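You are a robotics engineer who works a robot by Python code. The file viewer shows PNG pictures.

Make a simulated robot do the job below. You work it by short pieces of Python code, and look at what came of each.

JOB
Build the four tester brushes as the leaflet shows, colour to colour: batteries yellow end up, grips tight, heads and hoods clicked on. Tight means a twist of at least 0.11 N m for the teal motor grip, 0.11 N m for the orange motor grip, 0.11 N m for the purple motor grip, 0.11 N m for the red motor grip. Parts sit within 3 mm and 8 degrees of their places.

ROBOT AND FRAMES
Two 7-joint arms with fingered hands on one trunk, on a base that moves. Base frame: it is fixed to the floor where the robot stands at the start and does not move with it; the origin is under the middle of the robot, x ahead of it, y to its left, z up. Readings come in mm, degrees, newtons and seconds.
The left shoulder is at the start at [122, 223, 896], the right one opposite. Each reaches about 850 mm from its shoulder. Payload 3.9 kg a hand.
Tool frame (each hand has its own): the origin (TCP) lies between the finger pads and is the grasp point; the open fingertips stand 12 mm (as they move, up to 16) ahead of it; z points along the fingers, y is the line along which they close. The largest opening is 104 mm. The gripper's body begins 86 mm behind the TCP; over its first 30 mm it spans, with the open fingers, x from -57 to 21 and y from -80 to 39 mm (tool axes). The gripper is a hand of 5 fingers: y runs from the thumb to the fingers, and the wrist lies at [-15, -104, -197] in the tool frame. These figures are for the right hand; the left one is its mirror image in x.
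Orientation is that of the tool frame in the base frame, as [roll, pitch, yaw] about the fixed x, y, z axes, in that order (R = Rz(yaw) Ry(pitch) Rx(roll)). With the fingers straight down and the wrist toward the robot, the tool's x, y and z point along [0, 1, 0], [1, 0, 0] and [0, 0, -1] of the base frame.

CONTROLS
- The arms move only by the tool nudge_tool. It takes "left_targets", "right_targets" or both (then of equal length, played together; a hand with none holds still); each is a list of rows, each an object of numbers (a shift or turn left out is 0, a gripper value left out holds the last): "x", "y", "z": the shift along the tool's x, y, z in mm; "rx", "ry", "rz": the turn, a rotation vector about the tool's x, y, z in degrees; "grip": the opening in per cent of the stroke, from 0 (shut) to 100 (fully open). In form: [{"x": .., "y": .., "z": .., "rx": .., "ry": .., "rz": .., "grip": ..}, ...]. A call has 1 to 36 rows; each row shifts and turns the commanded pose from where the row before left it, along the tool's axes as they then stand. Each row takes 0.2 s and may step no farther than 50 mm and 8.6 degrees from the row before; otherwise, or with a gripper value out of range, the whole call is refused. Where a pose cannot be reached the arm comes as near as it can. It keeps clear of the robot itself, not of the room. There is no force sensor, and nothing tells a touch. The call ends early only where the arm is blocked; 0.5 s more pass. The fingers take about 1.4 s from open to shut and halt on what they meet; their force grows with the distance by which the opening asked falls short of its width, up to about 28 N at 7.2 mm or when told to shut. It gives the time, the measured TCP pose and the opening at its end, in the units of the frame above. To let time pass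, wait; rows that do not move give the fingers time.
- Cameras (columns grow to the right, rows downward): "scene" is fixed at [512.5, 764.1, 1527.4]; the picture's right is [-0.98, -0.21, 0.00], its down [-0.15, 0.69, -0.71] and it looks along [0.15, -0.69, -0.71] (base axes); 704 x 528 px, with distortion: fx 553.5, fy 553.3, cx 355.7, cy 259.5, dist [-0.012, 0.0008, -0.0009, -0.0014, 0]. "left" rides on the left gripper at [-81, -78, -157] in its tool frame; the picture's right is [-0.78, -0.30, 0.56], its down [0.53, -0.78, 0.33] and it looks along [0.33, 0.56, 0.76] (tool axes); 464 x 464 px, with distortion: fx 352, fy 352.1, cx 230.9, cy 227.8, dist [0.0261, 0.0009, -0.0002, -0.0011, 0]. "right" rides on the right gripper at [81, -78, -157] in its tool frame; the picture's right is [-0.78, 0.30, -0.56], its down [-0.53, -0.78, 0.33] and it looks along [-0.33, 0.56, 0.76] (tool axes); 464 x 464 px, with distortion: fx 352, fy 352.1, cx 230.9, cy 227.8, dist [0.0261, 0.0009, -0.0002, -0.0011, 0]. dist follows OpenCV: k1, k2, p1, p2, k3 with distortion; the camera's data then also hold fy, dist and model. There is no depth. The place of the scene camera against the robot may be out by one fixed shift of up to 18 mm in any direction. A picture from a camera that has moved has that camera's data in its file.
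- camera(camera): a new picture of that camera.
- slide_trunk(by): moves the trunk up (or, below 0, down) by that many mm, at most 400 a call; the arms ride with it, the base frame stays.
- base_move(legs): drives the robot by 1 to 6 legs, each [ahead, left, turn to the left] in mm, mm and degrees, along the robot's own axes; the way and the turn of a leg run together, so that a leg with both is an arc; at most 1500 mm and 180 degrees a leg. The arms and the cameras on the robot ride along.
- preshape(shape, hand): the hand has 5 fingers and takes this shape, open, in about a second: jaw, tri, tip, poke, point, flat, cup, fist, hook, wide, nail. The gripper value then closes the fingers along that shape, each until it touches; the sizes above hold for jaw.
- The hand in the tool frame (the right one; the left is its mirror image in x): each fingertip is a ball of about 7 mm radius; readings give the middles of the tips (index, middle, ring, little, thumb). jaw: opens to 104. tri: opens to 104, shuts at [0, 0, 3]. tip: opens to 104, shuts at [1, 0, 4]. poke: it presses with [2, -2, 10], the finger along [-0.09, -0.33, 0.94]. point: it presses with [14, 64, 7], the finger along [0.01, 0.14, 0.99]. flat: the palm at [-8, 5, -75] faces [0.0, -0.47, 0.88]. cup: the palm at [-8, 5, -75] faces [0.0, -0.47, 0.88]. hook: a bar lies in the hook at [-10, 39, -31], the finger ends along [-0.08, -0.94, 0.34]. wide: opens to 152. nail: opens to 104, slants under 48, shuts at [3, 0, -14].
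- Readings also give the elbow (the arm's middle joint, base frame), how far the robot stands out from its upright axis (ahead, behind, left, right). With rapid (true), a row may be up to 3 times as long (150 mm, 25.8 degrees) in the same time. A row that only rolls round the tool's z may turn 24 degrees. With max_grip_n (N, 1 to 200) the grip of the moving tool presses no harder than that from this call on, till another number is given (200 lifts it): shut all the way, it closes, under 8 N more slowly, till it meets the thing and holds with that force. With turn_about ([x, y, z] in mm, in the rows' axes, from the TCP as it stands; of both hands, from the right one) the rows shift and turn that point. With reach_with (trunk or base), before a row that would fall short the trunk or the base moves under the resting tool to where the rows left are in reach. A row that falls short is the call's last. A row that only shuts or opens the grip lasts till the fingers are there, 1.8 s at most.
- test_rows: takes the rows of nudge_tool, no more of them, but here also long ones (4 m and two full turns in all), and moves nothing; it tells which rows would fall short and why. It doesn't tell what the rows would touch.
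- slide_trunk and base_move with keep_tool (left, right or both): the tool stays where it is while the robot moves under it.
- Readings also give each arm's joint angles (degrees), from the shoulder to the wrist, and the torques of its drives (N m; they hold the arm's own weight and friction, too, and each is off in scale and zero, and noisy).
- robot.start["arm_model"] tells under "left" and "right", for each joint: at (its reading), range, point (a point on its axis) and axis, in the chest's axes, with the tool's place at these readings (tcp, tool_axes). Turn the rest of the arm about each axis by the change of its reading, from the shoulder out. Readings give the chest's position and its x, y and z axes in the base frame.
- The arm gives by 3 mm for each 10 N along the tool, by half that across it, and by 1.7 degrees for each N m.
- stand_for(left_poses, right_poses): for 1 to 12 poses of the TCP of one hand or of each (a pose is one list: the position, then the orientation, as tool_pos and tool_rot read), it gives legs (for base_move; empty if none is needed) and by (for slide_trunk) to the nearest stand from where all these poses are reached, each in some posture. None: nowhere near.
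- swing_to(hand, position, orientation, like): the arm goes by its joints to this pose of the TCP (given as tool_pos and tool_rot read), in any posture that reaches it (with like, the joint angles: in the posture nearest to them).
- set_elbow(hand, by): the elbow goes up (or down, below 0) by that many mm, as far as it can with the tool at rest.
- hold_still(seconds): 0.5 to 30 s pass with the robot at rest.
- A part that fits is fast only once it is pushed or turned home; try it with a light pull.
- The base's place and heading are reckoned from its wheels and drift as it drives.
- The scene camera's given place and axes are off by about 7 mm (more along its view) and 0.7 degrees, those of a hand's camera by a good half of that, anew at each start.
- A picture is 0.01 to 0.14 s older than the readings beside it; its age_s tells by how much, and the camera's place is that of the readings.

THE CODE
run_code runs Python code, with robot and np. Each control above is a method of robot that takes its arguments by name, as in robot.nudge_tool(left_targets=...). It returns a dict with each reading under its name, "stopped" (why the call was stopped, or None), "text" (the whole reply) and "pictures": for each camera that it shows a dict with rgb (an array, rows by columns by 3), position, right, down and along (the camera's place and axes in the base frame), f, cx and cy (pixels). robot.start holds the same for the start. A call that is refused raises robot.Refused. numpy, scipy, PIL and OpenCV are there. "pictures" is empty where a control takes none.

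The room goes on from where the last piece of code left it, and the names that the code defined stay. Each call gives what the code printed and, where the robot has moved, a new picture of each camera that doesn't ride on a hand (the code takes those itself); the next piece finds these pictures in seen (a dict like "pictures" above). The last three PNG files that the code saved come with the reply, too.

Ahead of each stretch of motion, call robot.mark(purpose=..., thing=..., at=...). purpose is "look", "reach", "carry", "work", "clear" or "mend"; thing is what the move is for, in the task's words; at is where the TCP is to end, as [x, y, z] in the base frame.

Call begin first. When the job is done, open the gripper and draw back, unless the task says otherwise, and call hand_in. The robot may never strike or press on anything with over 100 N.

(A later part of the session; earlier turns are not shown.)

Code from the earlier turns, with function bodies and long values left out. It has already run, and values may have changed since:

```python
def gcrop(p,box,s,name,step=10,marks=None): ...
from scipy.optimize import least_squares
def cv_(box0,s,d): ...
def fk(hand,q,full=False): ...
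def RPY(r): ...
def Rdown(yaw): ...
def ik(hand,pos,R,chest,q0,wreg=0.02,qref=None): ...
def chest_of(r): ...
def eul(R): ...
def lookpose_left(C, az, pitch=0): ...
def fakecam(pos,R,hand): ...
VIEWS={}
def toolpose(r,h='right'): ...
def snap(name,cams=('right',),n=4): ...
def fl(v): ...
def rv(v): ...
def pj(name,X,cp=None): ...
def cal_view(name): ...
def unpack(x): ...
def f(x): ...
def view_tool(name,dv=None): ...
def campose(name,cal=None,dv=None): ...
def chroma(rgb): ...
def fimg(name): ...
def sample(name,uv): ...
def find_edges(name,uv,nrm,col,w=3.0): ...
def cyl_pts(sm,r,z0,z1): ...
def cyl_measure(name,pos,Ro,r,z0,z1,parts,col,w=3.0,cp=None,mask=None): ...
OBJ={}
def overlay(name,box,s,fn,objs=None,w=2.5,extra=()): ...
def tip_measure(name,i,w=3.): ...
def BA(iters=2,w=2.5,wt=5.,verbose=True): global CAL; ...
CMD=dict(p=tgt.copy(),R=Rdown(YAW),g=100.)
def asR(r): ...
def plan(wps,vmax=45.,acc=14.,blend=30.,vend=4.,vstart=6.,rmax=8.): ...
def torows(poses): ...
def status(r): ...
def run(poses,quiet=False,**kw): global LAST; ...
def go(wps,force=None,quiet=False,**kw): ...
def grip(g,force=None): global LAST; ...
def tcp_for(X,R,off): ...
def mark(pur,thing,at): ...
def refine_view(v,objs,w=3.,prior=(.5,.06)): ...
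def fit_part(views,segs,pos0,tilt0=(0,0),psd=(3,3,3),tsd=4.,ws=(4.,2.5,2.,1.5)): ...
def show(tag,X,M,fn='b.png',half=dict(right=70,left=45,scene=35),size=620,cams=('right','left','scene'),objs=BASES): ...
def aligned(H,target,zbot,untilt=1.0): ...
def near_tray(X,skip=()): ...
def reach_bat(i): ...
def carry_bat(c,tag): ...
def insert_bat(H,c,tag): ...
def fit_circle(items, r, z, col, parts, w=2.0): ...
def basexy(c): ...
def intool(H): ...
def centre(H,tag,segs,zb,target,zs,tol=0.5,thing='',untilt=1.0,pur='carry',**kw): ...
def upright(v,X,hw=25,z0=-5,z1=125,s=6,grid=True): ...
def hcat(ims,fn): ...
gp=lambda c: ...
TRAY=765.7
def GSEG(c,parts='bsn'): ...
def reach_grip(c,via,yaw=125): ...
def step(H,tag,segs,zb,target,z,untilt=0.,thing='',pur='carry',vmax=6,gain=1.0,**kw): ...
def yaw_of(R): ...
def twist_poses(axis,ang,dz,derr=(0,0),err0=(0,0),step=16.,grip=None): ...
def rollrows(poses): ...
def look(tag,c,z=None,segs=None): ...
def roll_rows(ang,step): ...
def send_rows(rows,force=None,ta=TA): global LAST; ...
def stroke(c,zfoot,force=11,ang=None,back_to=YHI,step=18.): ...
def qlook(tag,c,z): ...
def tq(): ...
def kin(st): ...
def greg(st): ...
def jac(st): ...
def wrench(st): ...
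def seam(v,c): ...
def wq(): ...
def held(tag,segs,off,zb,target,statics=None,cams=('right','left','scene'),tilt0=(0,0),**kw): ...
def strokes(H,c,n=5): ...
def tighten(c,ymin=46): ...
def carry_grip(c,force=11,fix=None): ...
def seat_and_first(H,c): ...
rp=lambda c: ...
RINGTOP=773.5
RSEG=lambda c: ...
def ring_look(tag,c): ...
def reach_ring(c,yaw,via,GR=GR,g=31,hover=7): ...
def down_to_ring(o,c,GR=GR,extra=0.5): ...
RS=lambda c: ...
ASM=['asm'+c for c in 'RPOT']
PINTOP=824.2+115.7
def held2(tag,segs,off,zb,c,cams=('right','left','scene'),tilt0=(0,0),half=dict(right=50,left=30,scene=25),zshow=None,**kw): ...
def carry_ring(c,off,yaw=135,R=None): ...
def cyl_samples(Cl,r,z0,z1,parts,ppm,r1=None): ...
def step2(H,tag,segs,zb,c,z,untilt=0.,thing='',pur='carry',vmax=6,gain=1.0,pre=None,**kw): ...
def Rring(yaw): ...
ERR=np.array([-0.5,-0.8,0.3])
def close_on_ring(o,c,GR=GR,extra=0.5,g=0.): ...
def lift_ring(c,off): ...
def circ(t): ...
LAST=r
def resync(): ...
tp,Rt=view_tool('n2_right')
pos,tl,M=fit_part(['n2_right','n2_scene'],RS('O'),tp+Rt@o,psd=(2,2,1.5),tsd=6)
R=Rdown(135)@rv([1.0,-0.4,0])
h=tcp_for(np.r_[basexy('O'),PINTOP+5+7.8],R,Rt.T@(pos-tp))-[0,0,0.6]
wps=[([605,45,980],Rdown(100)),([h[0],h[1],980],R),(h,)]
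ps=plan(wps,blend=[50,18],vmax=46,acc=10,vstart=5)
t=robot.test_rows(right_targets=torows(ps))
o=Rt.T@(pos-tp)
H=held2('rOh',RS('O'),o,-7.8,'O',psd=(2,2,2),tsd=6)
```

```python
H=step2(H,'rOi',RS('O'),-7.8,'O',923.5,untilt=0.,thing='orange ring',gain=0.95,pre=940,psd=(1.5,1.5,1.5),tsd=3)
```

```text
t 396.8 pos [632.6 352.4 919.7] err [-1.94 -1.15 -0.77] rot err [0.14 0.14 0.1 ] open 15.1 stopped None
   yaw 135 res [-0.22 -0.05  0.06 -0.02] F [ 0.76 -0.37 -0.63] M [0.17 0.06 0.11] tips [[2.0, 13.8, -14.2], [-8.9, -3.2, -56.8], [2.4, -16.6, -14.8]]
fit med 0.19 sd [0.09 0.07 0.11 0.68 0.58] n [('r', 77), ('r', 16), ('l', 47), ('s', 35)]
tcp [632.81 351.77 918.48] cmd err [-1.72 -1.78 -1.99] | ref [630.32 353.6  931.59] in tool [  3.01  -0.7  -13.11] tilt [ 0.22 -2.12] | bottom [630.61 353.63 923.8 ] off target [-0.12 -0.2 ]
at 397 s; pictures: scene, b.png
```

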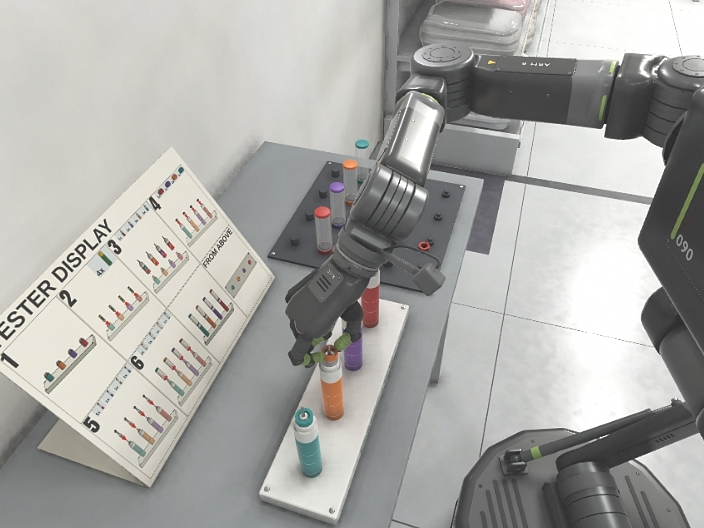

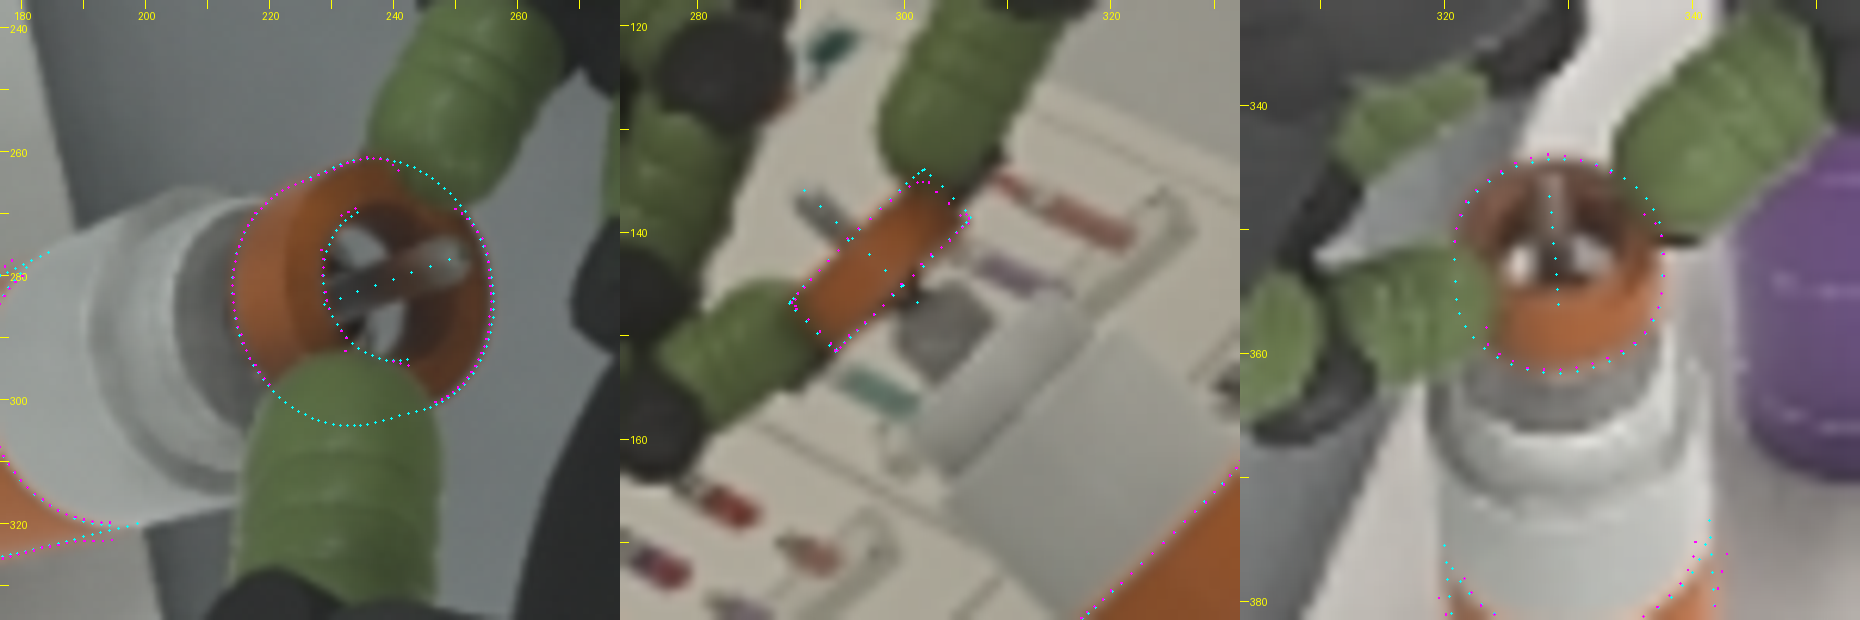

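```python
H=step2(H,'rOj',RS('O'),-7.8,'O',912.4,untilt=0.,thing='orange ring',gain=0.75,vmax=4,psd=(1.5,1.5,1.5),tsd=3)
```

```text
t 397.9 pos [632.3 352.1 908.6] err [-2.33 -1.6  -0.47] rot err [-0.    0.14 -0.  ] open 15.1 stopped None
   yaw 135 res [0.44 0.18 0.05 0.01] F [-1.1  -0.2  -0.79] M [ 0.12 -0.08  0.02] tips [[2.0, 13.8, -14.2], [-8.9, -3.2, -56.8], [3.6, -16.2, -15.4]]
fit med 0.2 sd [0.1  0.06 0.11 0.7  0.68] n [('r', 68), ('r', 18), ('l', 46), ('s', 31)]
tcp [632.38 352.25 907.88] cmd err [-2.25 -1.45 -1.19] | ref [630.39 354.24 920.55] in tool [  2.76  -0.22 -12.67] tilt [-1.32 -2.48] | bottom [630.72 354.06 912.76] off target [-0.01  0.24]
at 398 s; pictures: scene, b.png
```

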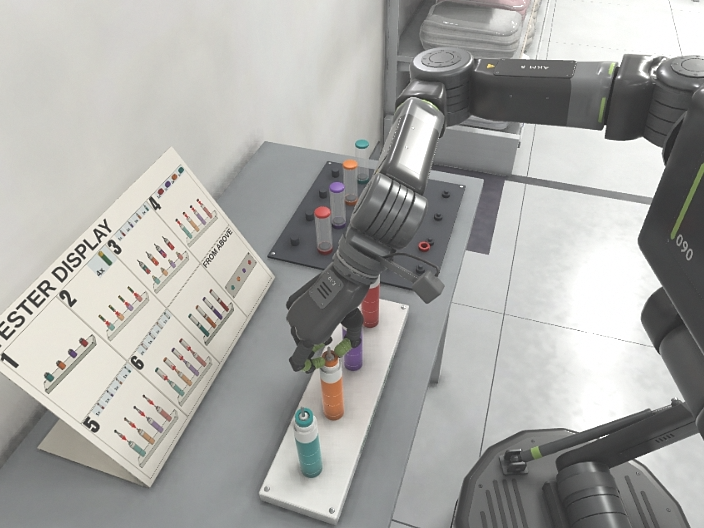

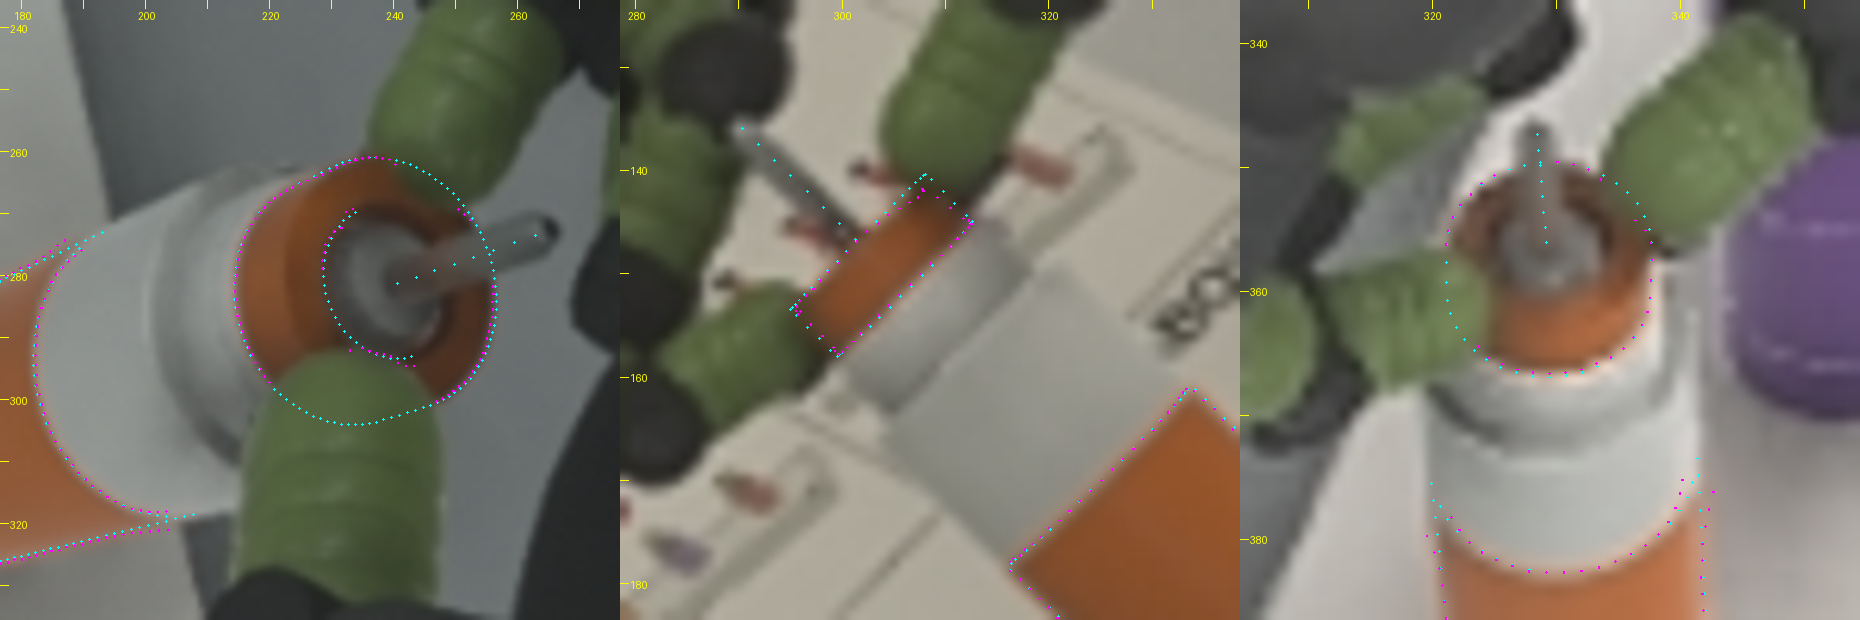

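```python
mark('clear','orange ring',CMD['p'])
r=grip(30)
snap('n3',('right','left','scene'))
for v in ('n3_right','n3_left','n3_scene'): refine_view(v,['asmO'] if v.endswith('right') else ASM)
pos,tl,M=fit_part(['n3_right','n3_left','n3_scene'],RS('O'),np.r_[basexy('O'),920],psd=(1.5,1.5,1.5),tsd=3); print(pos,tl,pos[:2]-basexy('O'))
tp,Rt=view_tool('n3_right')
def tcrop(v,X,hw,s,fn=None,marks=None):
    u=pj(v,X)[0].round().astype(int); return gcrop(VIEWS[v],(u[0]-hw,u[1]-hw,u[0]+hw,u[1]+hw),s,fn,marks=marks)
T=np.array(LAST['right_fingertips'])@Rt.T+tp
X=tp+Rt@np.array([-10,-5,-55])
hcat([tcrop('n3_left',X,85,5.5,marks=pj('n3_left',T)),tcrop('n3_scene',X,60,7.8,marks=pj('n3_scene',T))],'a.png')
gcrop(VIEWS['n3_right'],(164,120,464,420),3.2,'b.png',marks=pj('n3_right',T))
for v in ('n3_left','n3_scene','n3_right'): print(v,Rt.T@(campose(v)[1]-tp))
```

```text
t 399.4 pos [632.5 352.2 908.5] err [-2.13 -1.5  -0.57] rot err [0.28 0.14 0.1 ] open 30.4 stopped None
 tips [[2.1, 21.1, -14.7], [-9.8, -4.0, -47.5], [-25.7, -5.7, -59.0], [-36.7, -8.1, -63.7], [1.7, -22.9, -15.7]]
fit med 0.24 sd [0.09 0.06 0.11 0.67 0.56] n [('r', 99), ('r', 14), ('l', 49), ('s', 42)]
[630.26 353.71 920.11] [-2.21 -1.36] [-0.47 -0.12]
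n3_left [449.01 -66.67   5.3 ]
n3_scene [ 380.32  186.48 -612.04]
n3_right [  81.62  -82.43 -161.38]
at 399 s; pictures: scene, a.png, b.png
```

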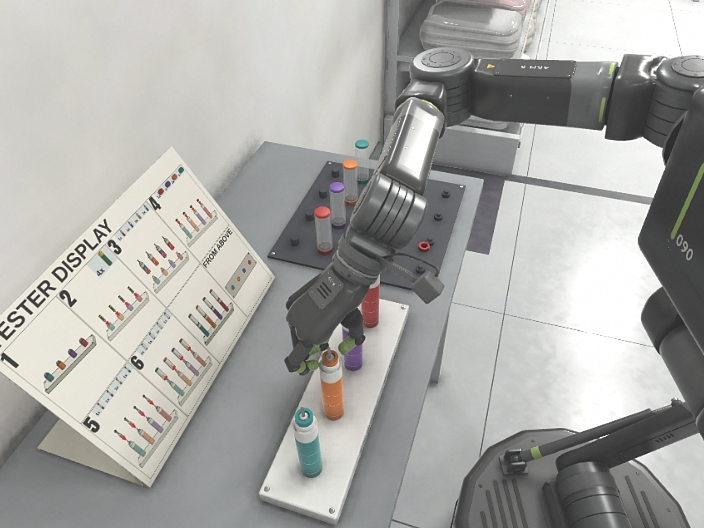

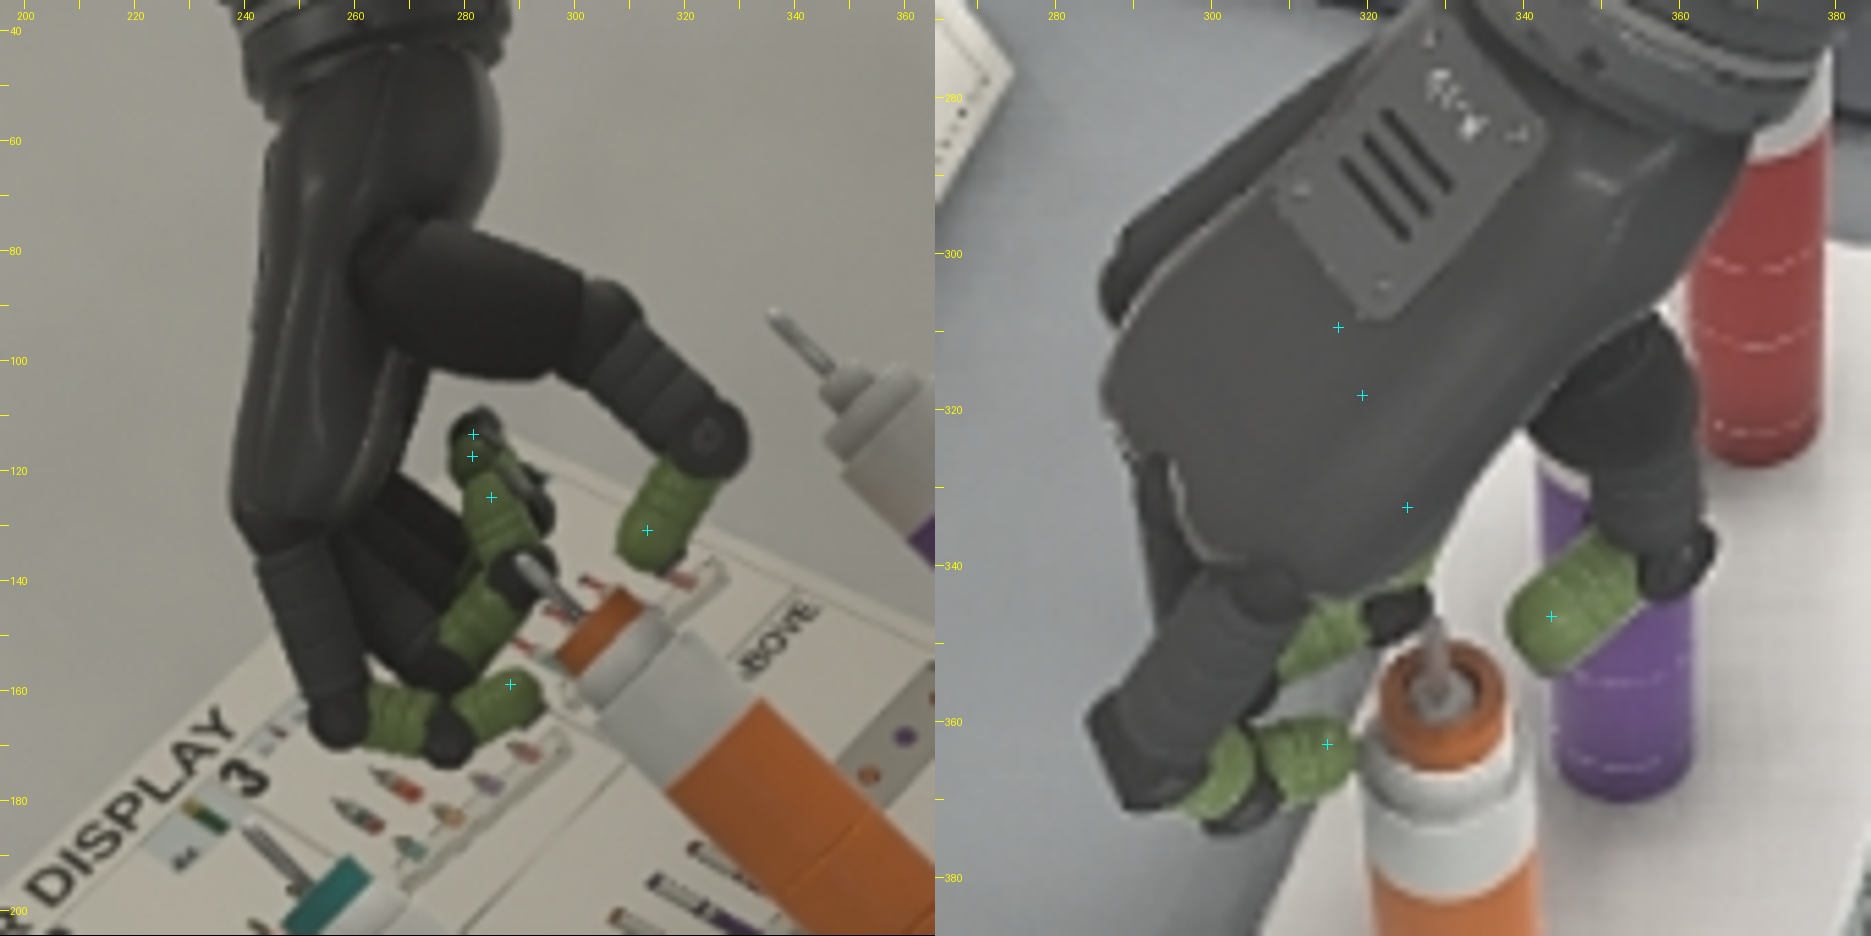

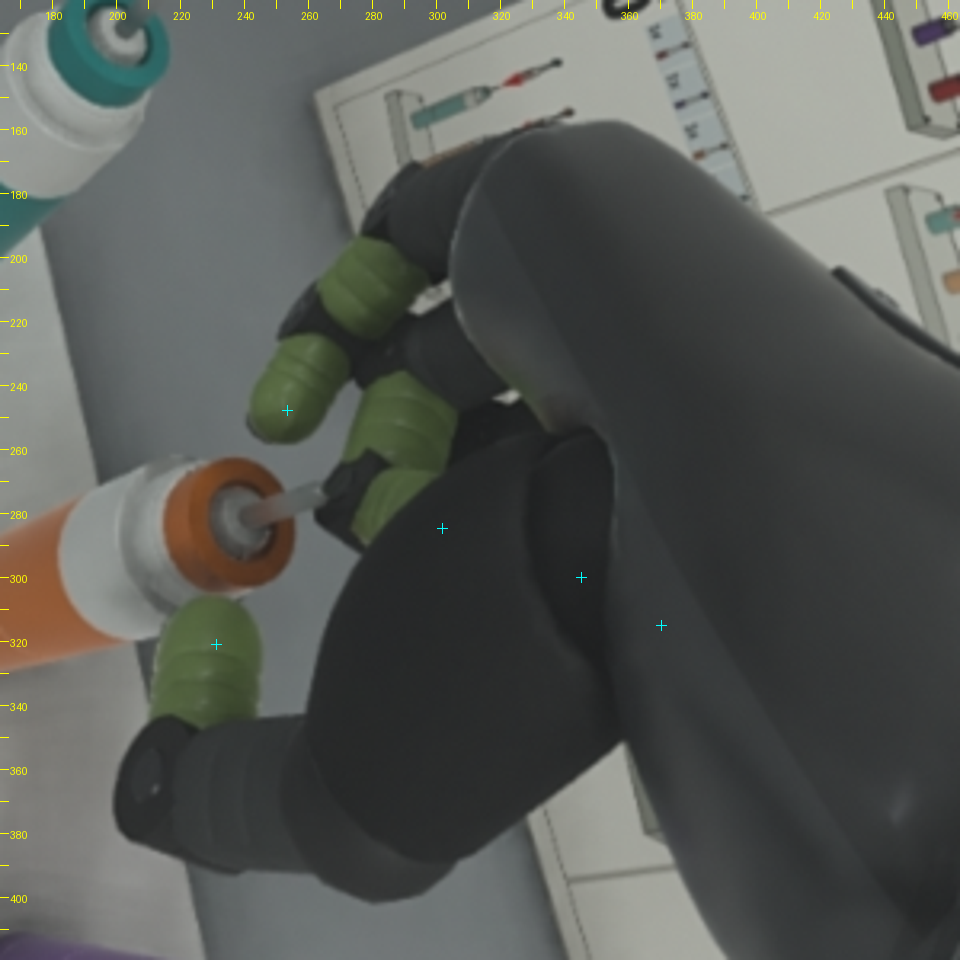

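```python
def rayv(v,uv):
    R,C=campose(v)
    s=least_squares(lambda d:pj(v,C+ (np.array([d[0],d[1],1.])@(R if np.allclose(pj(v,C+R[2]*100)[0],[VIEWS[v]['cx'],VIEWS[v]['cy']],atol=3) else R.T))*300)[0]-np.array(uv),[0,0])
    RR=(R if np.allclose(pj(v,C+R[2]*100)[0],[VIEWS[v]['cx'],VIEWS[v]['cy']],atol=3) else R.T)
    d=np.array([*s.x,1.])@RR; return C,d/np.linalg.norm(d)
def onx(v,uv,x):
    C,d=rayv(v,uv); C=Rt.T@(C-tp); d=Rt.T@d; return C+d*(x-C[0])/d[0]
def tri2(obs):
    A=np.zeros((3,3));b=np.zeros(3)
    for v,uv in obs:
        o_,d=rayv(v,uv); Mm=np.eye(3)-np.outer(d,d); A+=Mm;b+=Mm@o_
    return np.linalg.solve(A,b)
uL=pj('n3_left',X)[0].round()-85; uS=pj('n3_scene',X)[0].round()-60
L=lambda x,y:('n3_left',uL+np.array([x,y])/5.5-.5); S=lambda x,y:('n3_scene',uS+np.array([x-935,y])/7.8-.5); Rr=lambda x,y:('n3_right',np.array([164,120])+np.array([x,y])/3.2-.5)
for nm,obs in dict(iDIP=[L(450,742),S(1235,800),Rr(318,322)],iPIP=[L(338,720),S(1135,755),Rr(410,225)],iMCP=[L(285,520),S(1250,590)],mDIP=[L(520,575),S(1400,615),Rr(360,500)],mPIP=[L(443,660),Rr(400,360)],tIP=[L(708,437),S(1675,560),Rr(175,780)],tMP=[L(595,325),S(1640,430),Rr(350,790)],tCMC=[L(410,270),Rr(560,600)]).items():
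    P=tri2(obs); print(nm,Rt.T@(P-tp),[np.round(pj(v,P)[0]-uv,1) for v,uv in obs])
for nm,p,x in [('palm front lo',(385,470),10),('palm front hi',(425,360),10),('back lo',(232,510),10),('back hi',(262,170),10),('mMCP',(330,470),-10),('rMCP',(390,500),-28),('rDIP',(530,510),-27),('thenar under',(520,378),0),('thenar top',(540,258),0)]:
    print(nm,onx(*L(*p),x))
```

```text
iDIP [  3.3   39.67 -16.13] [array([ 0. , -0.3]), array([-0.4, -0.2]), array([-1. , -0.1])]
iPIP [  2.26  53.74 -38.02] [array([ 1. , -0.1]), array([0.4, 0.5]), array([ 2.3, -1.9])]
iMCP [  9.04  30.74 -76.4 ] [array([-0.9,  2.3]), array([ 1.8, -1.8])]
mDIP [ -4.74   2.91 -30.54] [array([ 0.1, -0.3]), array([-0.8, -0.8]), array([-2.8, -0.8])]
mPIP [ -6.4   30.17 -31.11] [array([-0.6,  0.2]), array([-0.6,  1.4])]
tIP [  4.82 -44.96 -19.64] [array([-0.1, -0.1]), array([-0.6, -0.6]), array([-2.8,  0.1])]
tMP [  0.33 -44.42 -52.74] [array([-0.1,  1.4]), array([ 1. , -1.6]), array([-1.3, -3. ])]
tCMC [  8.42 -30.3  -89.79] [array([ 1.4, -0.6]), array([ 1.9, -5.3])]
palm front lo [ 10.     4.61 -66.98]
palm front hi [ 10.   -17.83 -75.55]
back lo [ 10.    34.35 -88.07]
back hi [  10.    -22.96 -128.84]
mMCP [-10.    16.44 -80.18]
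rMCP [-28.    15.06 -67.66]
rDIP [-27.    -5.57 -40.6 ]
thenar under [  0.   -27.53 -58.74]
thenar top [  0.   -47.66 -72.09]
at 399 s; pictures: none, as the robot has not moved
```

```python
def chain(pts,n=6):
    out=[]
    for a,b in zip(pts[:-1],pts[1:]):
        for t in np.linspace(0,1,n): out.append(np.array(a)*(1-t)+np.array(b)*t)
    return np.array(out)
def palm():
    out=[]
    for x in np.linspace(-46,9,8):
        yk=np.interp(x,[-46,-10,9],[12,24,26])
        for t in np.linspace(0,1,10):
            out.append([x,yk+(-70-yk)*t,-80+(-132+80+ (yk-24)*.0)*t,13+3*t])
        for t in np.linspace(0,1,6):
            out.append([x,0-45*t,-80-24*t,13])
    return np.array(out)
NAILM=dict(index=chain([(2.1,21.1,-14.7,7.3),(3.3,39.7,-16.1,7.5),(3.5,53.7,-38,8.5),(9,31,-78,11)]),
 middle=chain([(-9.8,-4,-47.5,7.3),(-8,3,-30.5,8),(-8.5,30,-31,9),(-10,24,-80,11)]),
 ring=chain([(-25.7,-5.7,-59,7.3),(-25,-4,-41,8),(-26,22,-35,9),(-28,22,-80,11)]),
 little=chain([(-36.7,-8.1,-63.7,7),(-39,-6,-48,7.5),(-42,14,-44,8),(-46,14,-82,11)]),
 thumb=chain([(1.7,-22.9,-15.7,8),(3.5,-45,-19.6,9.5),(1,-44.4,-52.7,12),(3,-35,-72,17),(5,-25,-88,16)]),palm=palm())
BR=np.array([np.cos(np.radians(173.5)),np.sin(np.radians(173.5)),0])
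def headm(xy):
    b=np.r_[xy,TRAY]; s=chain([(*b+[0,0,5],7.3),(*b+[0,0,20],7.3),(*b+[0,0,34],4),(*b+[0,0,58],3.6),(*b+[0,0,66],6)],8)
    return np.r_[s,[np.r_[b+[0,0,64.5]+BR*6,6.5]]]
def cylm(xy,r,h): return chain([(*xy,TRAY,r),(*xy,TRAY+h-r*.55,r)],10)
OBST={**{'head'+c:headm(OBJ['head'+c]['pos'][:2]) for c in 'RPOT'},**{'cap'+c:cylm(OBJ['cap'+c]['pos'][:2],15.5,97) for c in 'RPOT'},
      **{'cup%d'%i:cylm(OBJ['bat%d'%i]['pos'][:2],12,18) for i in (1,2,3,4)},'peg1':cylm((543.7,24.9),6,12),'peg2':cylm((535,-55),6,12)}
def clear(model,p,R,obst=OBST,sweep=(0,),sdir=(0,0,1),skip=()):
    best=(1e9,)
    for k,m in model.items():
        for s in sweep:
            W=m[:,:3]@R.T+p+s*np.array(sdir)
            for ok,ob in obst.items():
                if ok in skip: continue
                d=(np.linalg.norm(W[:,None]-ob[None,:,:3],axis=2)-m[:,3:4]-ob[None,:,3]).min()
                if d<best[0]: best=(round(float(d),1),k,ok,s)
    return best
def nailpose(xy,yaw,lean):
    R=Rdown(yaw)@rv([0,lean,0]); return tcp_for(np.r_[xy,TRAY+7.6],R,[2.4,-0.6,-14.8]),R
res=[]
for yaw in range(50,216,5):
    for lean in range(-50,51,5):
        p,R=nailpose((657.3,-28.7),yaw,lean); res.append((clear(NAILM,p,R),yaw,lean))
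res.sort(key=lambda a:-a[0][0])
for a in res[:14]: print(a)
print('dragged')
for xy in [(640,-27),(630,-26),(620,-25),(610,-25)]:
    rr=sorted([(clear(NAILM,*nailpose(xy,y,0),sweep=(0,20,40)),y) for y in range(60,160,5)],key=lambda a:-a[0][0]); print(xy,rr[:3])
print('red',[(y,clear(NAILM,*nailpose((544.1,-40.4),y,0))) for y in range(60,140,10)])
```

```text
((-1.5, 'palm', 'headR', 0), 135, 5)
((-2.0, 'palm', 'headR', 0), 125, 0)
((-3.0, 'palm', 'headP', 0), 115, -5)
((-3.2, 'little', 'headR', 0), 100, -10)
((-3.5, 'index', 'headP', 0), 130, 0)
((-3.7, 'little', 'headR', 0), 50, -10)
((-3.7, 'palm', 'headR', 0), 130, 5)
((-3.7, 'palm', 'headR', 0), 135, 10)
((-3.8, 'little', 'headR', 0), 95, -10)
((-3.9, 'index', 'headP', 0), 140, 5)
((-4.0, 'palm', 'headP', 0), 105, -10)
((-4.1, 'palm', 'headR', 0), 120, 0)
((-4.2, 'thumb', 'headR', 0), 175, -50)
((-4.4, 'thumb', 'headP', 0), 50, -15)
dragged
(640, -27) [((-3.6, 'ring', 'headR', 0), 60), ((-4.5, 'index', 'headP', 20), 155), ((-5.8, 'ring', 'headR', 0), 65)]
(630, -26) [((3.1, 'ring', 'headR', 0), 65), ((1.5, 'thumb', 'cup1', 0), 60), ((0.7, 'ring', 'headR', 0), 70)]
(620, -25) [((8.5, 'ring', 'cup2', 0), 70), ((7.8, 'ring', 'cup2', 0), 65), ((7.7, 'ring', 'headR', 0), 75)]
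(610, -25) [((7.7, 'ring', 'cup2', 0), 95), ((7.0, 'ring', 'cup2', 0), 90), ((6.6, 'little', 'headR', 0), 100)]
red [(60, (-4.3, 'index', 'cup2', 0)), (70, (-4.0, 'index', 'cup2', 0)), (80, (0.8, 'index', 'cup2', 0)), (90, (5.2, 'thumb', 'peg2', 0)), (100, (2.2, 'thumb', 'peg2', 0)), (110, (-0.8, 'thumb', 'peg2', 0)), (120, (-3.7, 'thumb', 'peg2', 0)), (130, (-6.5, 'thumb', 'peg2', 0))]
at 399 s; pictures: none, as the robot has not moved
```

```python
OPENM=dict(NAILM); OPENM['index']=chain([(6,57,3,7.5),(8,58,-17,8),(10,55,-42,9),(9,31,-78,11)])
OPENM['thumb']=chain([(0,-60,2,8),(0,-58,-22,9.5),(1,-52,-52,12),(3,-38,-72,17),(5,-25,-88,16)])
OPENM['middle']=chain([(-9.8,-4,-40,7.3),(-8,8,-26,8),(-8.5,34,-31,9),(-10,24,-80,11)])
OB2=dict(OBST); OB2['ringR']=cylm((544.1,-40.4),10.8,8)
for yaw in (65,70,75,80,85,90):
    R=Rdown(yaw)@rv([4,0,0]); p=tcp_for([657.3,-28.7,773.6+3.5],R,[6,57,3])
    print(yaw,p,clear(OPENM,p,R,OB2,sweep=(0,15,30,45,60)),clear(OPENM,p,R,OB2,sweep=(10,20,30,41),sdir=(-1,0.09,0)), clear(NAILM,*nailpose((616,-25),yaw,0),sweep=(0,10)))
R=Rdown(78)@rv([4,0,0]); h=tcp_for([657.3,-28.7,773.6+7+9],R,[6,57,3])-ERR
p0=CMD['p']
wps=[([p0[0],p0[1],980],None,30),([610,60,980],Rdown(100),100),([h[0],h[1],900],R,100),(h,)]
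ps=plan(wps,blend=[22,45,40],vmax=46,acc=10,vstart=5,vend=3)
t=robot.test_rows(right_targets=torows(ps)); print(len(ps),t['text'][:600]); print(np.round([np.r_[a[0],a[2]] for a in ps]))
```

```text
65 [603.42 -10.2  784.07] (2.3, 'thumb', 'peg1', 0) (1.5, 'thumb', 'peg1', 10) (5.8, 'ring', 'cup2', 0)
70 [602.01 -14.96 784.07] (8.8, 'thumb', 'peg1', 0) (9.4, 'thumb', 'peg1', 10) (6.8, 'ring', 'cup2', 0)
75 [601.03 -19.83 784.07] (17.5, 'thumb', 'peg1', 0) (18.5, 'thumb', 'peg1', 10) (7.4, 'ring', 'cup2', 0)
80 [600.47 -24.77 784.07] (13.3, 'thumb', 'ringR', 0) (16.3, 'thumb', 'ringR', 10) (7.9, 'ring', 'cup2', 0)
85 [600.34 -29.74 784.07] (5.8, 'thumb', 'ringR', 0) (9.6, 'thumb', 'ringR', 10) (7.8, 'ring', 'headR', 0)
90 [600.65 -34.7  784.07] (0.9, 'thumb', 'ringR', 0) (5.0, 'thumb', 'ringR', 10) (6.9, 'ring', 'headR', 0)
17 every row is in reach
right fingertips at the last pose, as now bent (base frame): [[622.0, -26.0, 807.0], [597.0, -32.0, 842.0], [593.0, -47.0, 853.0], [589.0, -59.0, 859.0], [579.0, -17.0, 811.0]]
[[635. 354. 919.  30.]
 [635. 354. 938.  30.]
 [635. 353. 966.  30.]
 [632. 321. 980.  38.]
 [628. 277. 980.  48.]
 [624. 232. 980.  59.]
 [621. 187. 980.  70.]
 [617. 143. 980.  80.]
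 [613.  98. 980.  91.]
 [609.  56. 969. 100.]
 [606.  26. 947. 100.]
 [603.  -2. 918. 100.]
 [601. -19. 884. 100.]
 [601. -22. 848. 100.]
 [601. -22. 821. 100.]
 [601. -22. 804. 100.]
 [601. -22. 796. 100.]]
at 399 s; pictures: scene
```

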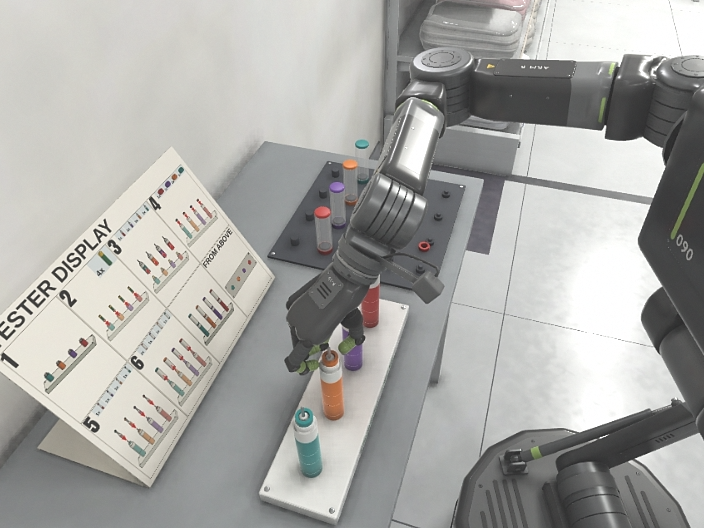

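```python
OBJ['ringO']['pos']=np.r_[basexy('O'),920.]
wps[-1]=(h+[0,0,3],); ps=plan(wps,blend=[22,45,40],vmax=46,acc=10,vstart=5,vend=3)
mark('reach','purple ring',wps[-1][0]); run(ps); print(LAST['right_fingertips'])
def ring_look2(tag,c,X,box=(170,110,370,310)):
    snap(tag,('right','scene')); tp,Rt=view_tool(tag+'_right'); X=np.r_[X[:2],RINGTOP]
    pos,tl,M=fit_part([tag+'_right'],[(10.8,-7.8,0,'tbs',c),(6.5,-1,0,'N','K')],X,psd=(3,3,.3),tsd=.1)
    T=np.array(LAST['right_fingertips'])@Rt.T+tp
    print('ring',pos,'in tool',Rt.T@(pos-tp),'tp-cmd',tp-CMD['p'],'index tip',T[0],'thumb',T[4]); wq()
    u=pj(tag+'_scene',X+[0,0,25])[0].round().astype(int)
    hcat([overlay(tag+'_right',box,700/(box[2]-box[0]),None,objs=[],extra=M+[dict(all=pj(tag+'_right',T),e=[])]),gcrop(VIEWS[tag+'_scene'],(u[0]-45,u[1]-50,u[0]+45,u[1]+40),7.8,None,marks=pj(tag+'_scene',T))],'b.png')
    return pos,tp,Rt,T
pos,tp,Rt,T=ring_look2('p0','P',OBJ['ringP']['pos'])
```

```text
t 404.0 pos [599.  -22.6 798.3] err [-2.14 -0.61 -0.97] rot err [-0.1   0.02  0.1 ] open 92.3 stopped None
[[-0.1, 58.5, 3.1], [-9.8, -4.0, -47.5], [-24.4, -7.5, -55.3], [-36.3, -8.1, -61.7], [-0.5, -60.2, 2.8]]
fit med 0.1 sd [0.18 0.17 0.29 0.1  0.1 ] n [('r', 55), ('r', 22)]
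ring [656.98 -28.21 773.49] in tool [ 6.16 59.24 20.14] tp-cmd [-1.87 -0.27 -1.56] index tip [656.12 -34.42 790.55] thumb [540.22 -10.27 799.1 ]
   yaw 78 res [-0.36  0.07 -0.09 -0.04] F [1.61 0.58 0.13] M [-0.19  0.41 -0.07] tips [[-0.1, 58.5, 3.1], [-9.8, -4.0, -47.5], [-0.5, -60.2, 2.8]]
at 405 s; pictures: scene, b.png
```

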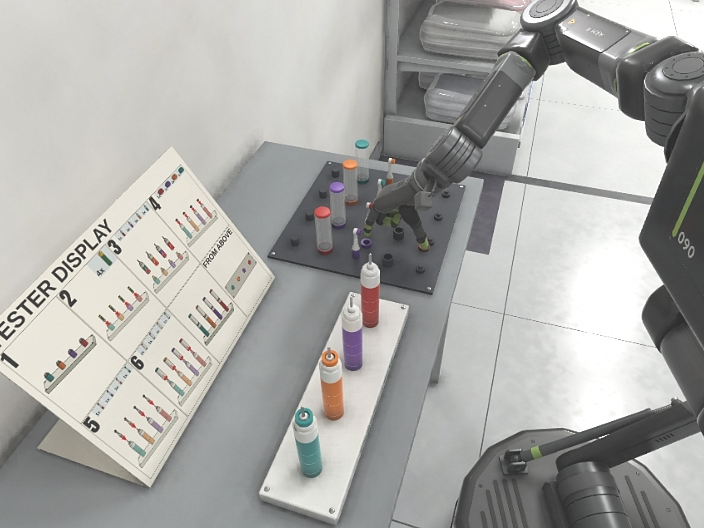

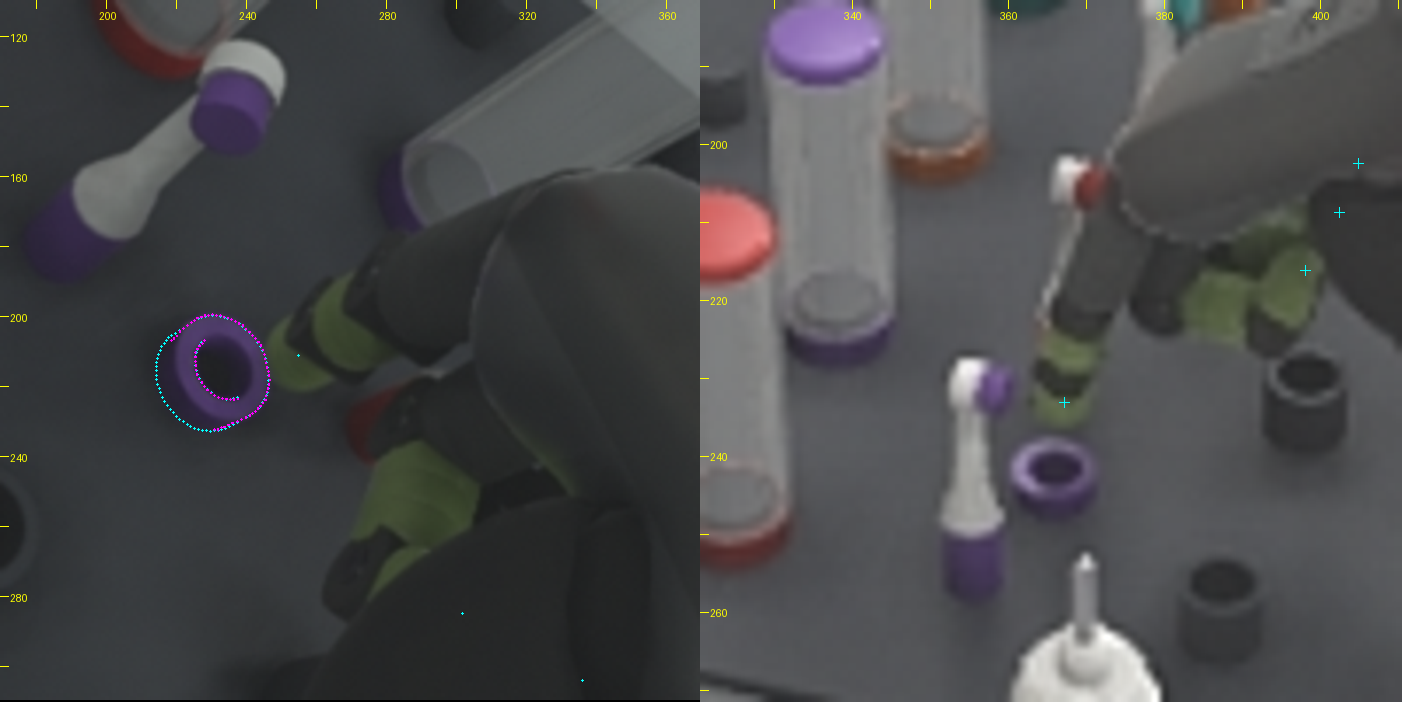

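```python
d=pos[:2]-T[0][:2]+[0,0.5]; p=CMD['p']+np.r_[d,777.0-T[0][2]]
mark('reach','purple ring',p); go([(p+[0,0,7],),(p,)],vmax=6,acc=3,vstart=3,vend=1.5,blend=3); print(LAST['right_fingertips'])
pos2,tp,Rt,T=ring_look2('p1','P',pos,box=(180,160,290,270))
```

```text
t 406.1 pos [601.  -16.8 784.6] err [-0.99 -1.51 -1.12] rot err [-0.24 -0.15  0.2 ] open 92.3 stopped None
[[-0.2, 58.6, 2.0], [-9.8, -4.0, -47.5], [-24.4, -7.5, -55.3], [-36.3, -8.1, -61.7], [-0.5, -60.2, 2.8]]
fit med 0.06 sd [0.18 0.18 0.29 0.1  0.1 ] n [('r', 28), ('r', 19)]
ring [656.88 -28.68 773.48] in tool [-0.53 58.    7.07] tp-cmd [-1.17 -1.01 -1.4 ] index tip [657.86 -28.54 778.5 ] thumb [541.76  -4.36 785.46]
   yaw 78 res [ 0.04  0.17 -0.03  0.02] F [-1.35 -0.31 -2.93] M [ 0.06 -0.32 -0.  ] tips [[-0.2, 58.6, 2.0], [-9.8, -4.0, -47.5], [-0.5, -60.2, 2.8]]
at 407 s; pictures: scene, b.png
```

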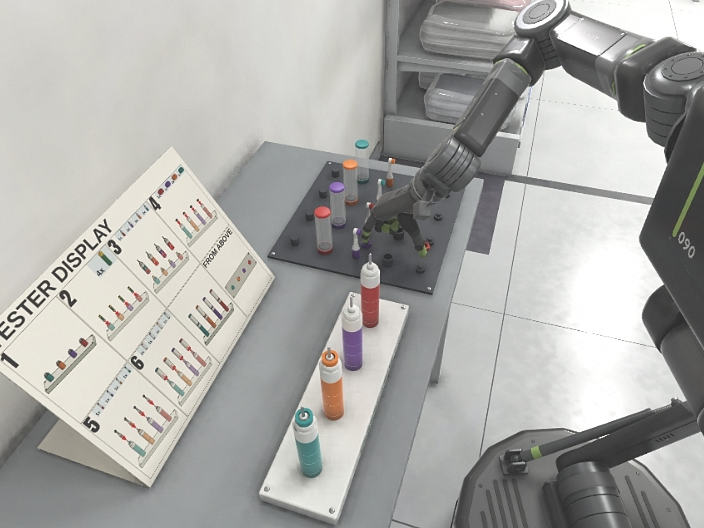

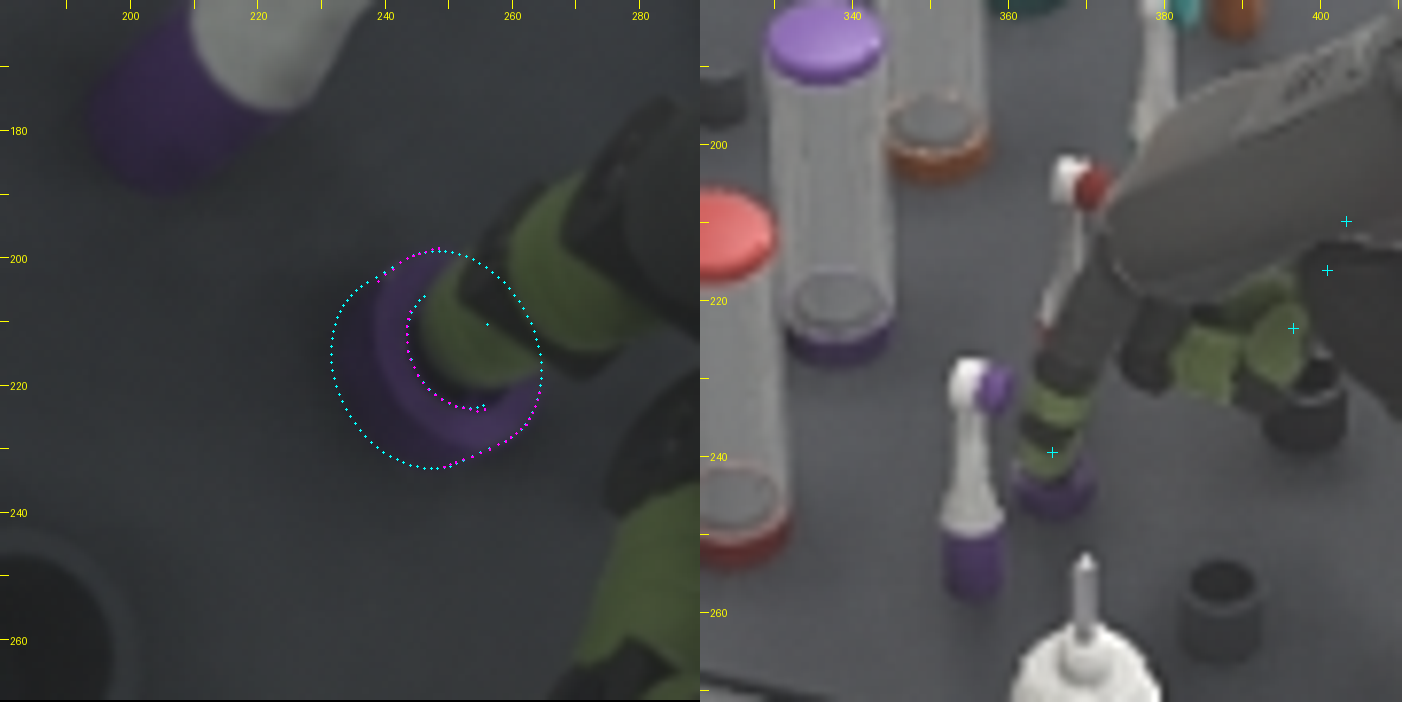

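```python
p=CMD['p']+[-41.5,3.8,0]; mark('work','purple ring',p); go([(p,)],vmax=9,acc=2.5,vstart=2,vend=2); print(LAST['right_fingertips'])
pos2,tp,Rt,T=ring_look2('p2','P',pos2+[-41,3.7,0],box=(180,160,290,270))
```

```text
t 409.1 pos [559.2 -12.  784.6] err [-1.29 -0.51 -1.12] rot err [-0.1   0.02  0.2 ] open 92.0 stopped None
[[0.6, 49.7, 4.9], [-9.8, -4.0, -47.5], [-24.4, -7.5, -55.3], [-36.3, -8.1, -61.7], [-0.5, -60.2, 2.8]]
fit med 0.84 sd [0.28 0.2  0.3  0.1  0.1 ] n [('r', 10), ('r', 22)]
ring [615.47 -27.23 773.49] in tool [-3.37 58.91  7.21] tp-cmd [-1.35 -0.39 -0.98] index tip [607.45 -21.47 776.43] thumb [500.09   0.08 786.1 ]
   yaw 78 res [-0.36  0.21  0.09 -0.04] F [ 1.13  0.7  -2.63] M [-0.07  0.21 -0.  ] tips [[0.6, 49.7, 4.9], [-9.8, -4.0, -47.5], [-0.5, -60.2, 2.8]]
at 410 s; pictures: scene, b.png
```

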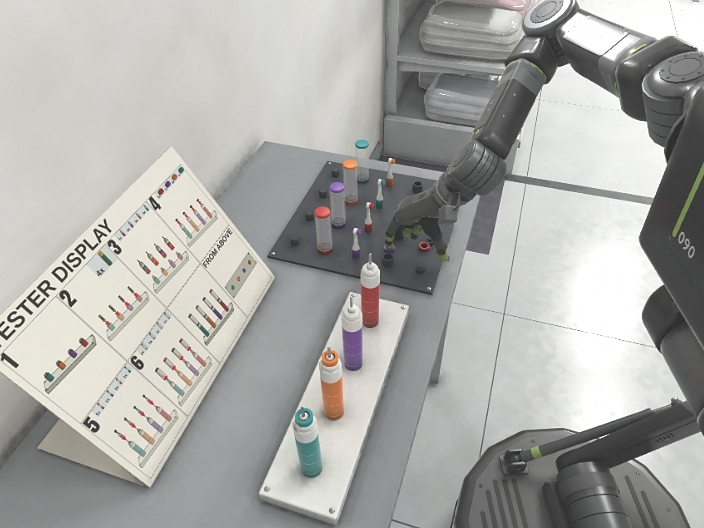

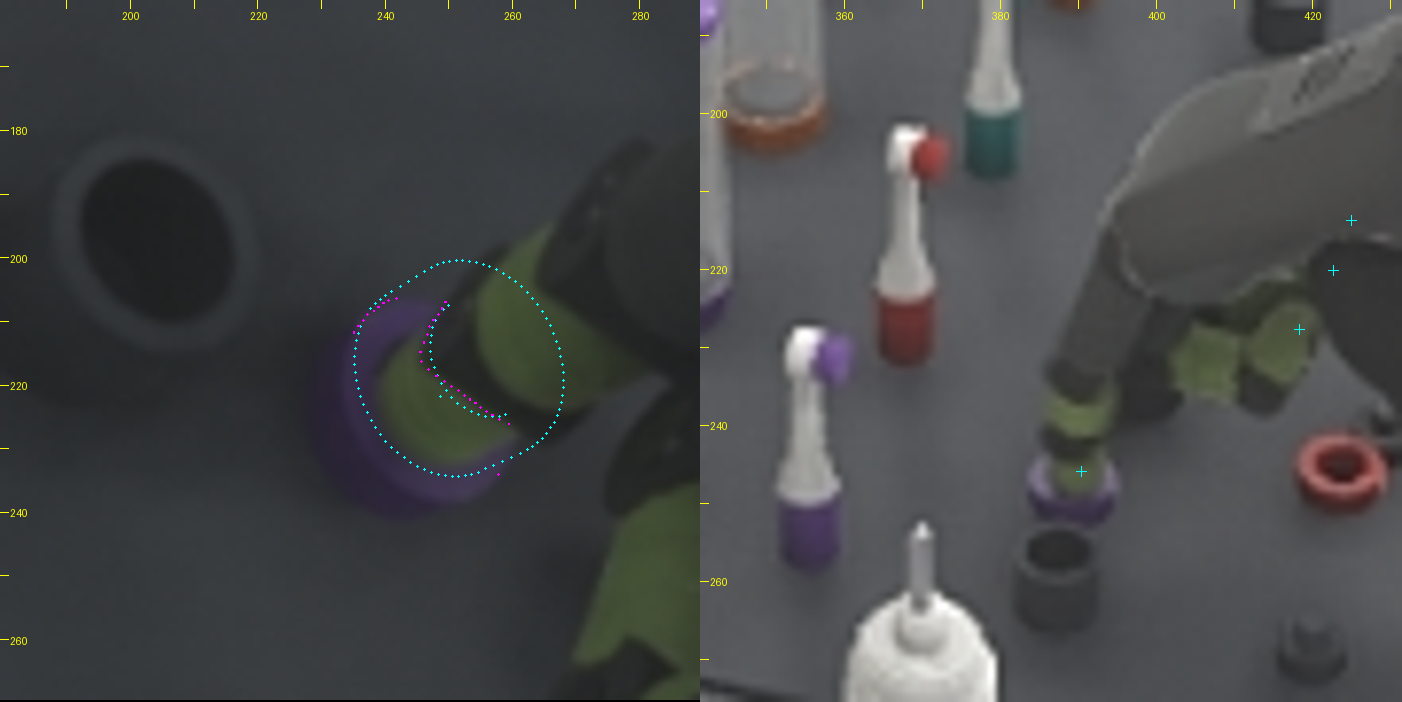

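```python
X=np.array([608.3,-22.0,RINGTOP]); GN=np.array([2.6,-0.7,-14.0]); R=Rdown(88)
print(clear(NAILM,*nailpose(X[:2],88,0),sweep=(0,10,20)))
h=tcp_for(X,R,GN); h[2]=788; p0=CMD['p'].copy()
mark('reach','purple ring',h)
go([(p0+[0,0,17],None,100),([h[0]-8,h[1],800],R,29),(h,R,29)],blend=[8,8],vmax=12,acc=4,vstart=4,vend=2,force=28)
print(LAST['right_fingertips'])
pos,tp,Rt,T=ring_look2('p3','P',X,box=(150,190,310,350))
```

```text
(7.9, 'ring', 'cup2', 0)
t 412.2 pos [607.1 -25.1 788.1] err [-1.81 -0.48  0.1 ] rot err [ 0.   0.1 -0.1] open 30.2 stopped None
[[2.8, 19.8, -14.8], [-8.8, -4.3, -47.7], [-25.8, -7.2, -57.1], [-36.3, -8.1, -61.7], [1.4, -21.2, -15.6]]
fit med 0.15 sd [0.14 0.14 0.28 0.1  0.1 ] n [('r', 72), ('r', 25)]
ring [608.19 -23.65 773.57] in tool [ 1.42  0.94 14.06] tp-cmd [-1.71 -0.41 -0.38] index tip [627.09 -22.98 802.42] thumb [586.07 -22.86 803.23]
   yaw 88 res [ 0.2  -0.06 -0.11  0.03] F [-1.29 -0.28  0.57] M [-0.03 -0.24 -0.07] tips [[2.8, 19.8, -14.8], [-8.8, -4.3, -47.7], [1.4, -21.2, -15.6]]
at 412 s; pictures: scene, b.png
```

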